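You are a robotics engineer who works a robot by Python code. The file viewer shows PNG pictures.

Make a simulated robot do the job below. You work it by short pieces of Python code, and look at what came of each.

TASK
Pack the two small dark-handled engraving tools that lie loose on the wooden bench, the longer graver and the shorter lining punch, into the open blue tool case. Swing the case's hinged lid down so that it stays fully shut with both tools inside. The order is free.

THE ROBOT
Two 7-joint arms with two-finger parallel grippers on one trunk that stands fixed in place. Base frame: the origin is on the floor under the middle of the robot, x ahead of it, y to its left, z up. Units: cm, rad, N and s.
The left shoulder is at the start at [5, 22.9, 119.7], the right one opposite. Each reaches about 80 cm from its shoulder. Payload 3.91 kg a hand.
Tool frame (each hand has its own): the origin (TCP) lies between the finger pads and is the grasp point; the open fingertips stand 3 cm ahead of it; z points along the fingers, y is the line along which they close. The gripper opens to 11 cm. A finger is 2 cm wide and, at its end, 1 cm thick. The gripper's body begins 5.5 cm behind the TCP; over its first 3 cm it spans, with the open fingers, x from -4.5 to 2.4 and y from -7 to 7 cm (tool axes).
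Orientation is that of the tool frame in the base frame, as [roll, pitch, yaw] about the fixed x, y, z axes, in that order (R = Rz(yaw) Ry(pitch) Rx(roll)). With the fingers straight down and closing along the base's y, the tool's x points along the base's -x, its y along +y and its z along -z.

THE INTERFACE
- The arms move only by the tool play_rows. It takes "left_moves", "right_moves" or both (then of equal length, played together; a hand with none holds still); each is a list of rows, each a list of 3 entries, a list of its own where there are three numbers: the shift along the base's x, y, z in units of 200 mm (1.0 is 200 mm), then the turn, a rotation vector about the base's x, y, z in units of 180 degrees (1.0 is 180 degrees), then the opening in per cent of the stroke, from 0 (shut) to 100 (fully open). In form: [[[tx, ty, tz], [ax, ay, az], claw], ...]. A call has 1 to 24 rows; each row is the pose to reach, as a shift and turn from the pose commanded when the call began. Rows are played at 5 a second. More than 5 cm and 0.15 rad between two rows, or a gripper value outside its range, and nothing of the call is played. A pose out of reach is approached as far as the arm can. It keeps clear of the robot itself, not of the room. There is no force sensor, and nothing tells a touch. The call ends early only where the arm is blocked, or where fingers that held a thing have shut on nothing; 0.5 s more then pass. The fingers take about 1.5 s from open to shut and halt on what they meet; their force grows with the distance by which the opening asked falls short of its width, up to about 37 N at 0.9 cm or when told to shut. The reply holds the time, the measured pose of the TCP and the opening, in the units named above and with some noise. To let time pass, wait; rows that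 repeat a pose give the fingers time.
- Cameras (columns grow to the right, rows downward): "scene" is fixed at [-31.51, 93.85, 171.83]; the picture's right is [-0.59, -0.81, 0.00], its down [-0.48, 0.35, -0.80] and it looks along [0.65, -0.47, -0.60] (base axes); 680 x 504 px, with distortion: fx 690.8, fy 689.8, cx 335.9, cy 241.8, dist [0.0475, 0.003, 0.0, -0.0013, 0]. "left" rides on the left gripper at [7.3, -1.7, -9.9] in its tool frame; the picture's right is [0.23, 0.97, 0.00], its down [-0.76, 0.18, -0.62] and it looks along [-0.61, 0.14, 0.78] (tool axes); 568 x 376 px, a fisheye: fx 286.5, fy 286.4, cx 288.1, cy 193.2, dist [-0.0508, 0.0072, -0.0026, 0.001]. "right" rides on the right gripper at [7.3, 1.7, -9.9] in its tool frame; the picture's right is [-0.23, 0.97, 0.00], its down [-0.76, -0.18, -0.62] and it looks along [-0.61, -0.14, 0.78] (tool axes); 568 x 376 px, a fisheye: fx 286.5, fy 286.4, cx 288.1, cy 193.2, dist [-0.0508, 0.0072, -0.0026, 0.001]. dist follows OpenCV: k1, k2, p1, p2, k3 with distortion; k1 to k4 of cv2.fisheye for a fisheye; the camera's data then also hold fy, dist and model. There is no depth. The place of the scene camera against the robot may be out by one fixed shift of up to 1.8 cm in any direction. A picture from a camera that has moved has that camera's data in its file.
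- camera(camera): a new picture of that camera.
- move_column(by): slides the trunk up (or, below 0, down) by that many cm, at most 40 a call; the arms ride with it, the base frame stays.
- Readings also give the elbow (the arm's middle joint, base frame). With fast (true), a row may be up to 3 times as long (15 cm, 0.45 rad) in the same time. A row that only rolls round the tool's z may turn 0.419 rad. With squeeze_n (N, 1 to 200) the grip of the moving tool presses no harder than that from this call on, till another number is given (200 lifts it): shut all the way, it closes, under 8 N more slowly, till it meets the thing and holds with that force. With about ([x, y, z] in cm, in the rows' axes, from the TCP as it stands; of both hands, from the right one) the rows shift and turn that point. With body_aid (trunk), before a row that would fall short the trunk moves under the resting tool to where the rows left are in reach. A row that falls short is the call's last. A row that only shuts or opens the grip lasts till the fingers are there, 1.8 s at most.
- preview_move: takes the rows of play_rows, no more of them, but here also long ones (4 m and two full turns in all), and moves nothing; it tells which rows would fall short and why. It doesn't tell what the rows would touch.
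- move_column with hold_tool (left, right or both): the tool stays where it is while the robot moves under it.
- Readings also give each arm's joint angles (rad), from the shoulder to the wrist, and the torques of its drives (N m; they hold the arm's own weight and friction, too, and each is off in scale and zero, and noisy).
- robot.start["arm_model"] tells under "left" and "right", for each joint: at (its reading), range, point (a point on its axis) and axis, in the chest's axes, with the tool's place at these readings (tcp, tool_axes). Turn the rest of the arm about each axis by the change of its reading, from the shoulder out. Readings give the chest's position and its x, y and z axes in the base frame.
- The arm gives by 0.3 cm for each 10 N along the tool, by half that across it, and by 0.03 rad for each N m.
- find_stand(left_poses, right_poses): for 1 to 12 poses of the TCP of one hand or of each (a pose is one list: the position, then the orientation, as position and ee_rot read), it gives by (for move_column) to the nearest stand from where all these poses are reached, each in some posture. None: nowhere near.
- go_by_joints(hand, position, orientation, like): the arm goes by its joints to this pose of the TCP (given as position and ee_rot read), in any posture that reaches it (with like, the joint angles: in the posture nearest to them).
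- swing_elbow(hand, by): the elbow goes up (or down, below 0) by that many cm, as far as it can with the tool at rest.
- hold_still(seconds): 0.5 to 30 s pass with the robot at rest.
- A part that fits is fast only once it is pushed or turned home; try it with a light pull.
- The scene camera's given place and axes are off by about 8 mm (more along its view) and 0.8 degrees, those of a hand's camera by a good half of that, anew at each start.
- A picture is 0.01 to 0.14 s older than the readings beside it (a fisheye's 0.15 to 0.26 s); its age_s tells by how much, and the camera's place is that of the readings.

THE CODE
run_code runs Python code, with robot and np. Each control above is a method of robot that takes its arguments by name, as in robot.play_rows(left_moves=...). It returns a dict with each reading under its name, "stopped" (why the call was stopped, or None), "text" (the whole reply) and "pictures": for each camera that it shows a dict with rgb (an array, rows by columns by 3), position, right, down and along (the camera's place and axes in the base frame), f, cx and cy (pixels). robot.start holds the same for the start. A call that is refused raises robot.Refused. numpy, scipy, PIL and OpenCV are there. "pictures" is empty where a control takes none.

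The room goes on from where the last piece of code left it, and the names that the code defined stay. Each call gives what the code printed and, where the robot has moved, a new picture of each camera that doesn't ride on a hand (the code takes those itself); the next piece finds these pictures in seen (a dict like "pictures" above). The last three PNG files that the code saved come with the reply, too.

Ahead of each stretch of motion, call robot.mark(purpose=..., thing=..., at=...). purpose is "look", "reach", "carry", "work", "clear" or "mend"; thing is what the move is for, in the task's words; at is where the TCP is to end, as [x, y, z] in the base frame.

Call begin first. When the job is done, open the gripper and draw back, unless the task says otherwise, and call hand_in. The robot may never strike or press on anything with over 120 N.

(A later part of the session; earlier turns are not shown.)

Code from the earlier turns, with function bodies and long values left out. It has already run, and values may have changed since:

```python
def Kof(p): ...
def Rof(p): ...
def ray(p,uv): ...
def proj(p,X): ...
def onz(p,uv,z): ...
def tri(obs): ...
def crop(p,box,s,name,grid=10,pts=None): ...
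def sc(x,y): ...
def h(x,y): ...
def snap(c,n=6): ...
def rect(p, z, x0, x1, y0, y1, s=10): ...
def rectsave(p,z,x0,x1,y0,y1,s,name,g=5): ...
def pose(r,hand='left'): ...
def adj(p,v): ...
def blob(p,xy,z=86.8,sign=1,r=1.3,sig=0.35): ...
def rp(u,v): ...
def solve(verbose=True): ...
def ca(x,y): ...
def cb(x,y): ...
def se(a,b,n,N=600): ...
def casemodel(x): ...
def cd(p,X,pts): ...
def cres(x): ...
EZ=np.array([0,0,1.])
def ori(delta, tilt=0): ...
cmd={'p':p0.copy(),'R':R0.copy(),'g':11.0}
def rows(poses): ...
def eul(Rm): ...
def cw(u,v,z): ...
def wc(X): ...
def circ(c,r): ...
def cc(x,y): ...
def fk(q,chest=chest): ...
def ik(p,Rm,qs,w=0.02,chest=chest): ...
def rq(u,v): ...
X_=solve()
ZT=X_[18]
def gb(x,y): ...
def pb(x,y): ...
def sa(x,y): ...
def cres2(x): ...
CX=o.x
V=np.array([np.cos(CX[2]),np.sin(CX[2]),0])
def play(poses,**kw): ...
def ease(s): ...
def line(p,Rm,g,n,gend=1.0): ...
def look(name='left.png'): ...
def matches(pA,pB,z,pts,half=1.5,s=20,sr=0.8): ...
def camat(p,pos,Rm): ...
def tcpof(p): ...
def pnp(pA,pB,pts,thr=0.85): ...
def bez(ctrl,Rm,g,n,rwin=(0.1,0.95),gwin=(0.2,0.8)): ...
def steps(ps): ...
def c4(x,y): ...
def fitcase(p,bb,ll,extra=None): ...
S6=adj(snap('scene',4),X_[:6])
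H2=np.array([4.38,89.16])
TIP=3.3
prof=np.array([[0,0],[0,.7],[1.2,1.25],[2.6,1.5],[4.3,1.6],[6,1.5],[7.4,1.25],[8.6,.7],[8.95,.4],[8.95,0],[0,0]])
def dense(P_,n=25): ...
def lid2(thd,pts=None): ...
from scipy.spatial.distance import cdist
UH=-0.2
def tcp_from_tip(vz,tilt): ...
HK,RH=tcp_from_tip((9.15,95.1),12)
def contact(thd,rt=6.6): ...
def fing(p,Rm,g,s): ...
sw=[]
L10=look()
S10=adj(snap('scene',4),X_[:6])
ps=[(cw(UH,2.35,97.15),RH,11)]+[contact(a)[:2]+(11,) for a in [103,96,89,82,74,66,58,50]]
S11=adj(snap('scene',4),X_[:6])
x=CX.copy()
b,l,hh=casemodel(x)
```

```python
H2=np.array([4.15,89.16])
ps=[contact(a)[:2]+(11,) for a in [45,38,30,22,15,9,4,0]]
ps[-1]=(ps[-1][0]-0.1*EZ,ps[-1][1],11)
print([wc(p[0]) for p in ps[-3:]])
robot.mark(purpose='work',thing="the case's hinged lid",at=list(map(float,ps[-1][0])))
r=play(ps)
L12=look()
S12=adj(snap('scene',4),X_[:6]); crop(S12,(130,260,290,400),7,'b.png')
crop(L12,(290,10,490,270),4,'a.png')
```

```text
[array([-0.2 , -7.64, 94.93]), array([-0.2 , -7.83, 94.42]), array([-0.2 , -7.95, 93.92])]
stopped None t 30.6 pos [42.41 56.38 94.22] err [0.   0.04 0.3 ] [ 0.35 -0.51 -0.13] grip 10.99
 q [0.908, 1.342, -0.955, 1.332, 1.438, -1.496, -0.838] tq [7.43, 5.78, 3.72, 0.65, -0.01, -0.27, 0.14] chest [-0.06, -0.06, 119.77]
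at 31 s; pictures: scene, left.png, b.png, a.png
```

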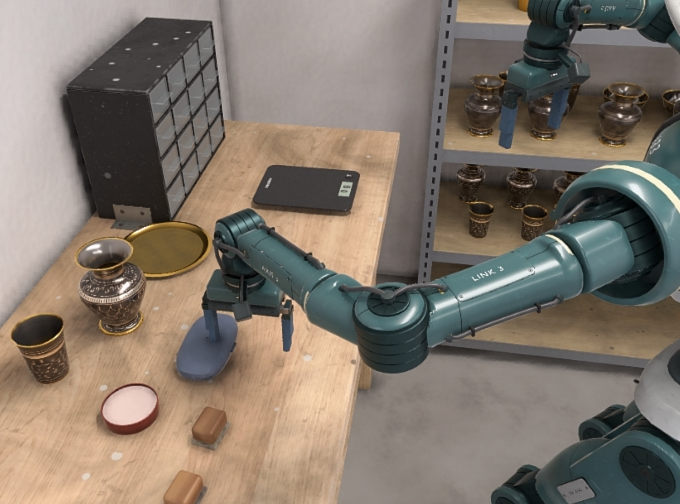

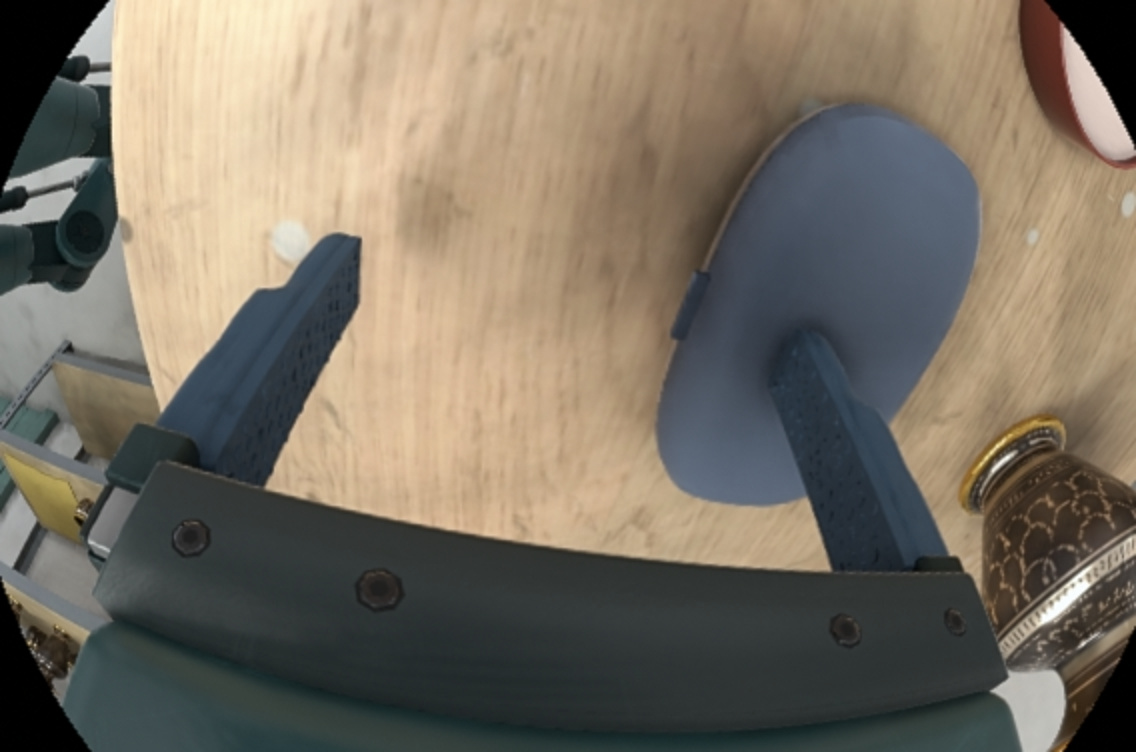

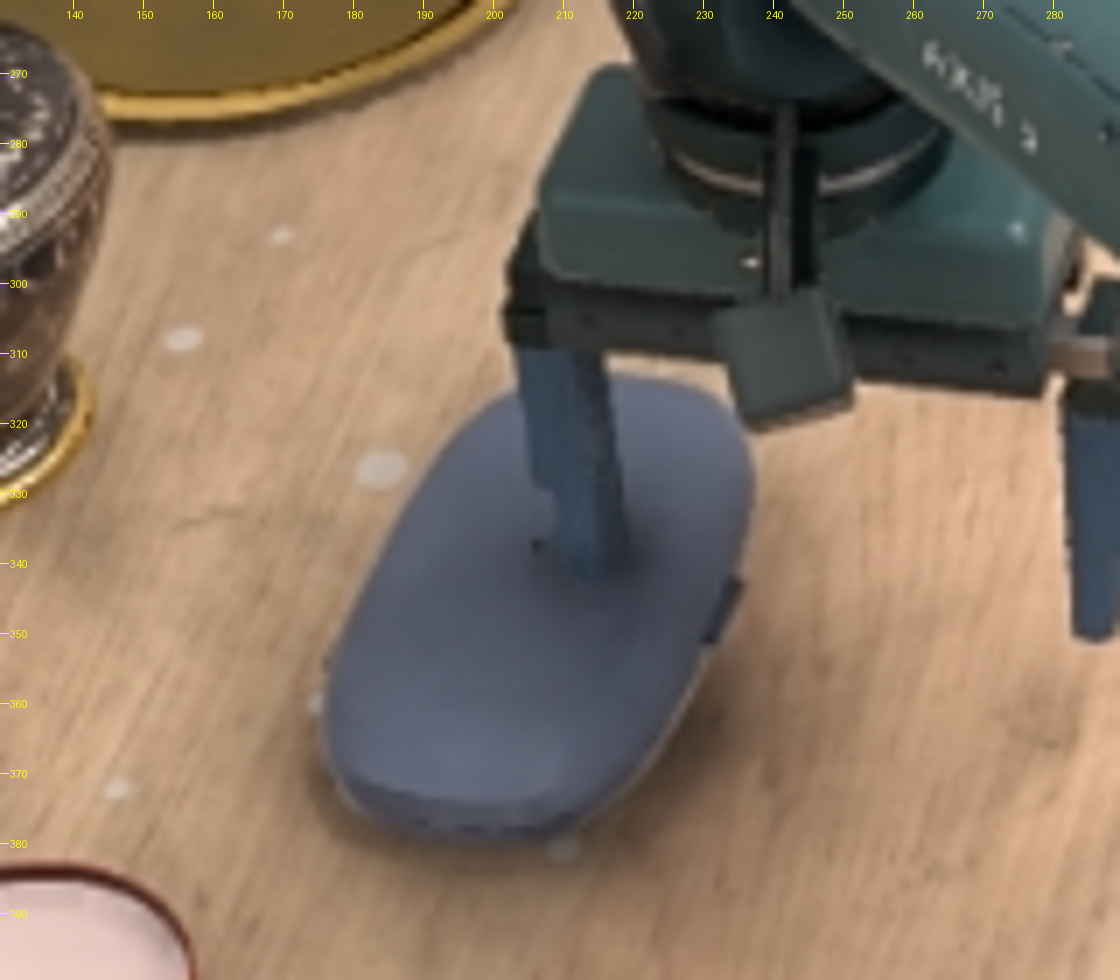

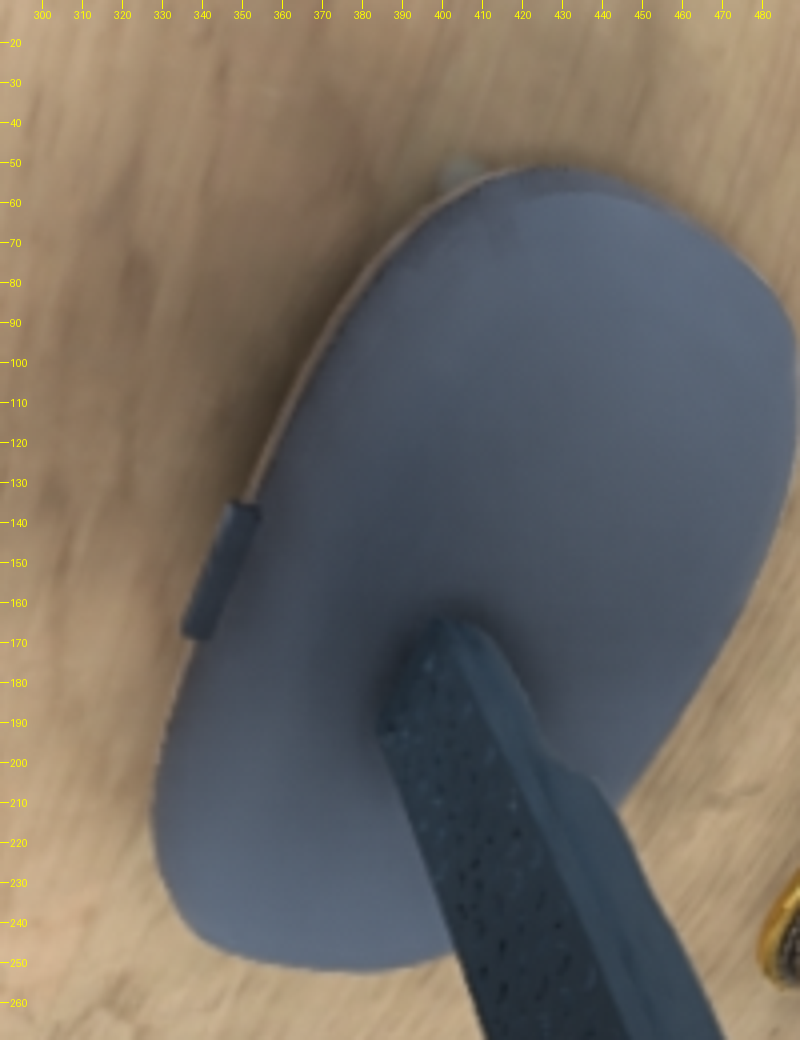

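```python
t,Rm=pose(r); L12c=camat(L12,t,Rm)
def s7(x,y): return np.array([130+x/7-.5,260+y/7-.5])
def l4_(x,y): return np.array([290+x/4-.5,10+y/4-.5])
print('spot',wc(onz(L12c,h(291,242),ZT)),wc([37.12,49.04,ZT]))
for a,b_ in [(s7(718,644),l4_(229,500)),(s7(745,579),l4_(181,636)),(s7(702,640),l4_(260,507))]:
    X,e=tri([(S12,a),(L12c,b_)]); print(wc(X),e)
L10c=camat(L10,HK,RH)
for a,b_ in [(ca(212,292),h(781,378)),(ca(250,217),h(742,450))]:
    X,e=tri([(S6,a),(L10c,b_)]); w=wc(X)[1:]-[4.38,89.16]; print('open tab r,t',w@[.337,.941],w@[.941,-.337],e)
print('apex',wc(onz(S12,s7(537,545),90.76)))
x=CX.copy(); x[3]+=.2; x[4]+=.2; b,l,hh=casemodel(x)
crop(S12,(165,305,250,390),12,'b.png',pts=proj(S12,b[::20]-.2*V))
crop(L12c,(310,30,500,270),4,'a.png',pts=proj(L12c,b[::20]-.2*V))
```

```text
spot [  1.19 -17.    87.57] [  1.23 -16.85  87.57]
[-1.24 -4.94 89.56] [array([0.3, 0.1]), array([1. , 0.4])]
[ 1.14 -4.84 89.37] [array([0.1, 0. ]), array([0.2, 0.1])]
[-1.33 -4.57 89.73] [array([0.2, 0.1]), array([0.6, 0.3])]
open tab r,t 8.860446519140579 0.038193545280154624 [array([0. , 0.1]), array([0.2, 0.5])]
open tab r,t 8.645936241103918 0.4657971766667867 [array([ 0. , -0.4]), array([-0. , -1.2])]
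apex [ 0.14 -0.17 90.76]
at 31 s; pictures: b.png, a.png
```

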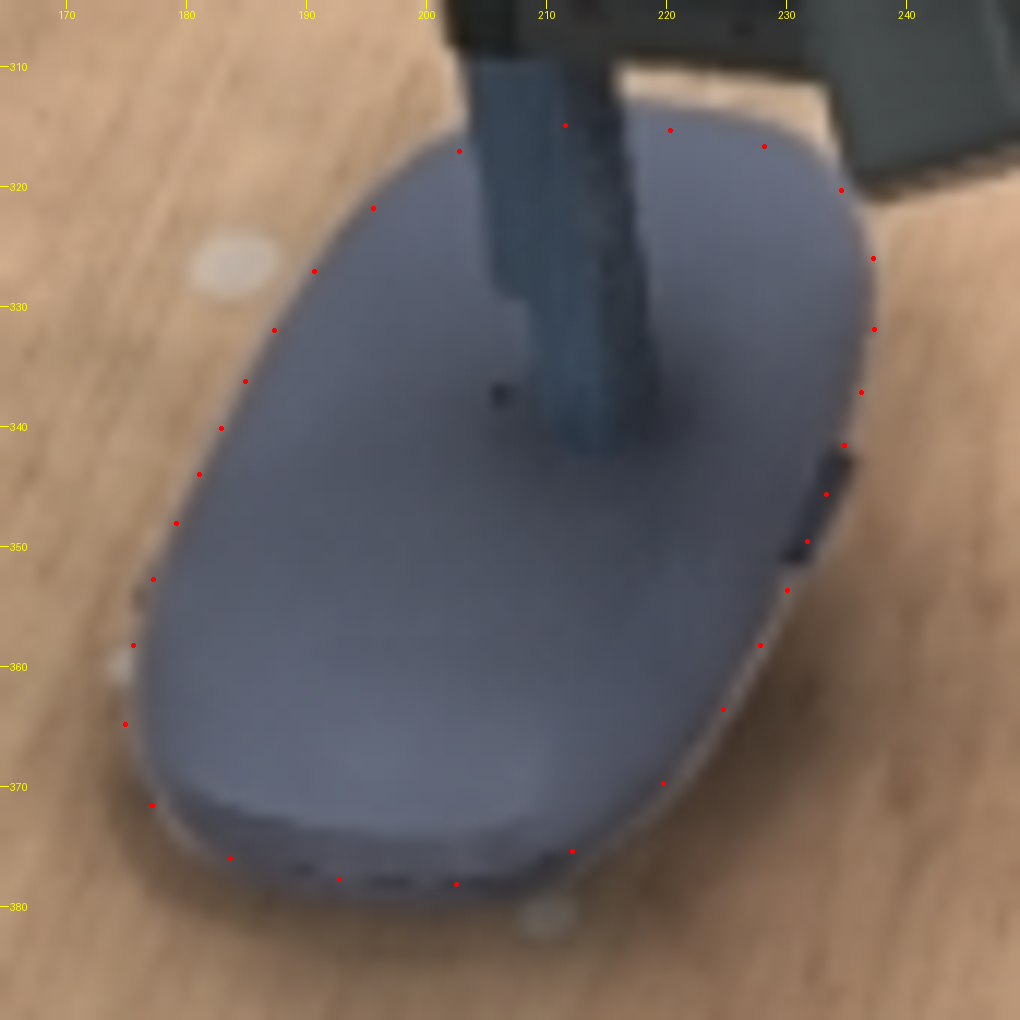

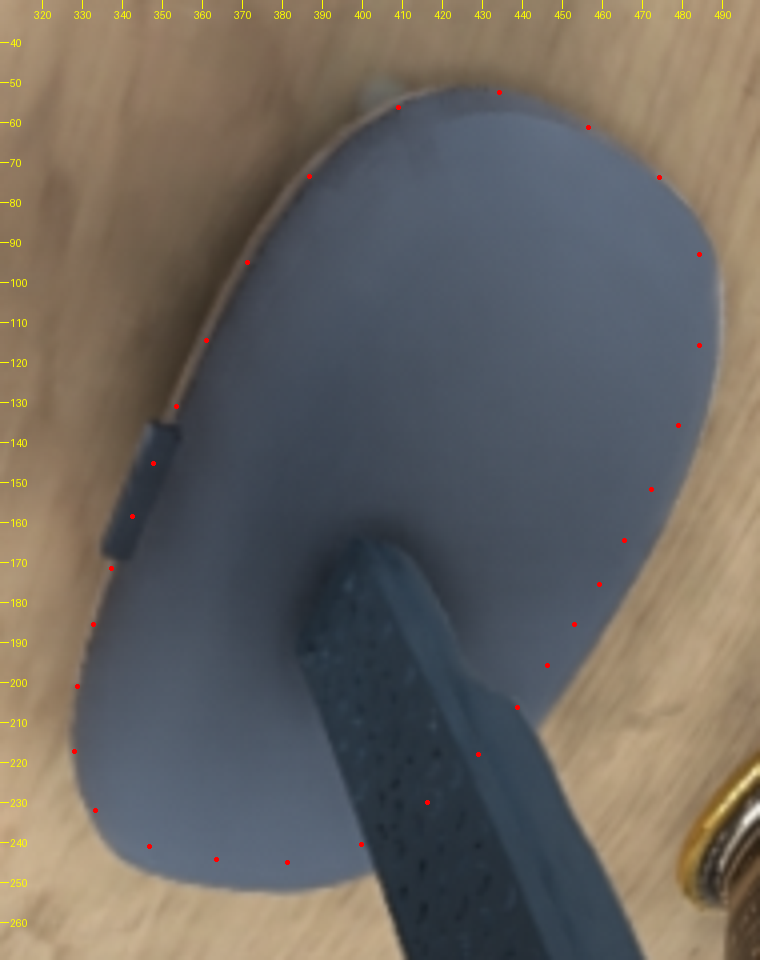

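```python
E=cw(0,-20,102)
ps=bez([cmd['p']+5*EZ,cmd['p']+7*EZ-3*V,E],cmd['R'],11,10)
print(steps(ps))
robot.mark(purpose='clear',thing='the blue tool case',at=list(map(float,E)))
r=play(ps)
L13=look()
S13=adj(snap('scene',6),X_[:6]); crop(S13,(165,305,250,390),12,'b.png',pts=proj(S13,b[::20]-.2*V))
L13c=camat(L13,*pose(r)); u=proj(L13c,cw(0,0,89)).astype(int)
crop(L13c,(u[0]-60,u[1]-80,min(568,u[0]+60),u[1]+80),6,'a.png')
```

```text
(np.float64(2.1871547808346006), 0.0)
stopped None t 33.2 pos [ 33.89  47.8  102.04] err [-0.13  0.12  0.04] [ 0.23 -0.15 -0.07] grip 10.99
 q [0.904, 1.674, -0.913, 1.929, 1.625, -1.541, -0.511] tq [6.62, 5.56, 5.45, -0.62, -0.02, -0.17, -0.07] chest [-0.01, 0.01, 119.68]
at 33 s; pictures: scene, left.png, b.png, a.png
```

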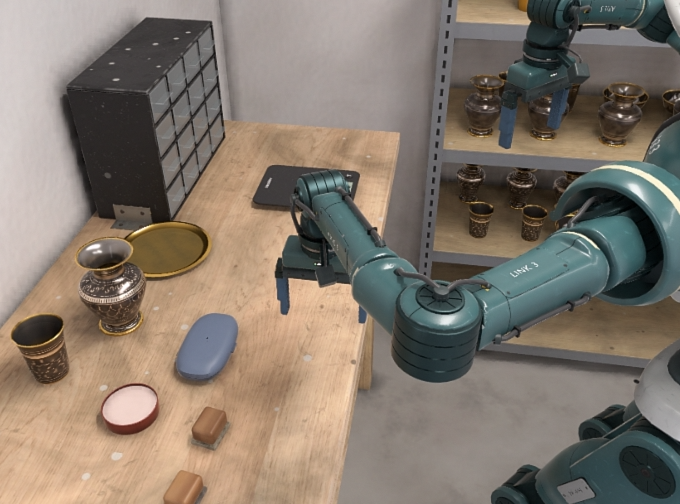

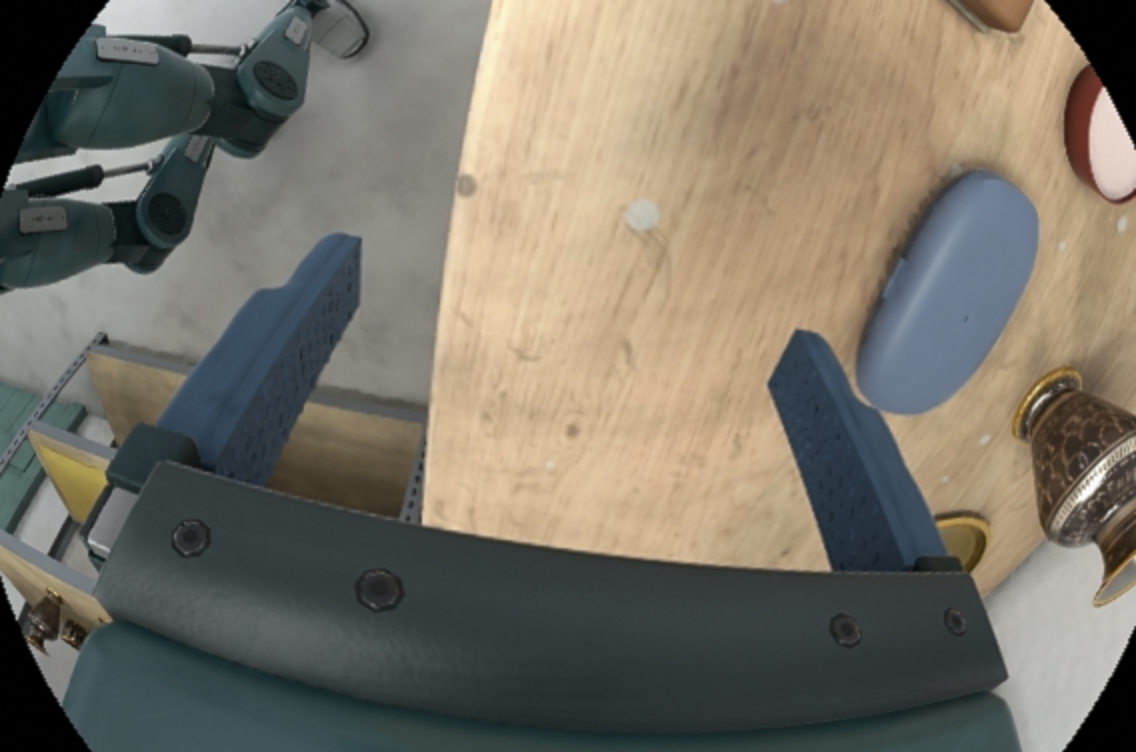

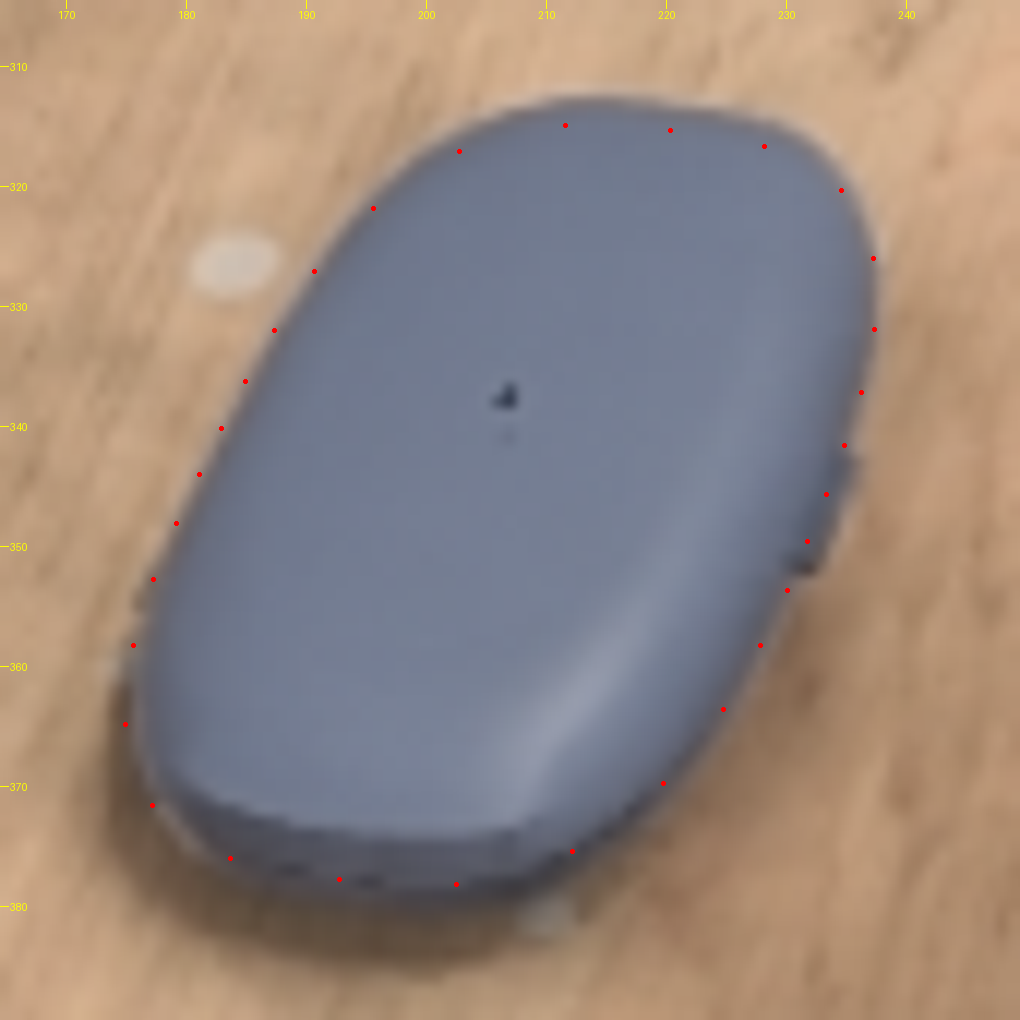

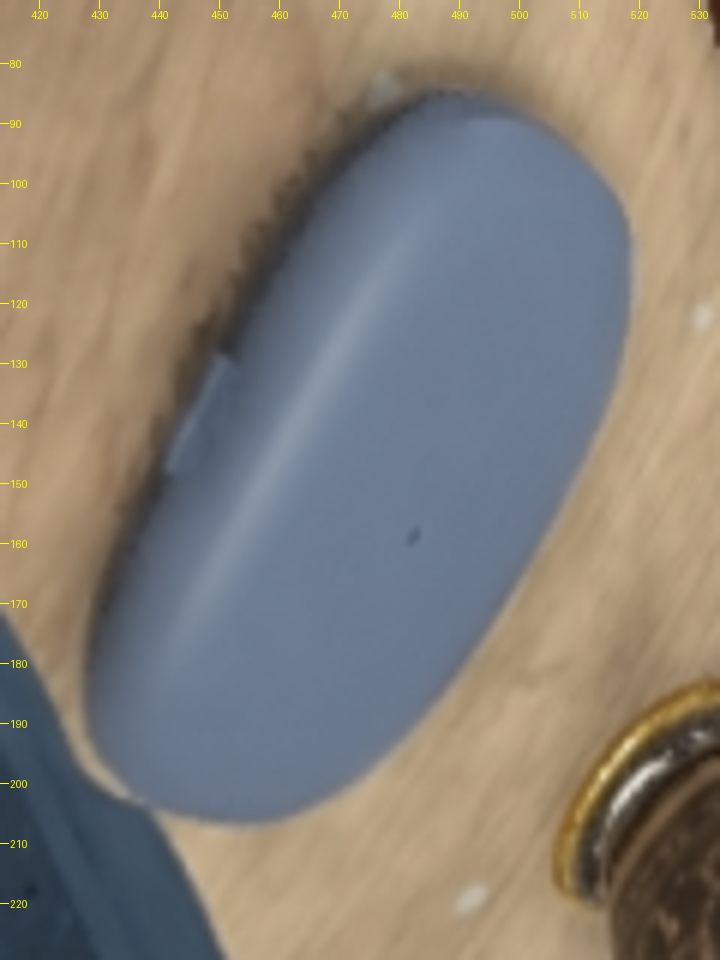

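Request:
hand_in()

```text
Handed in.
```

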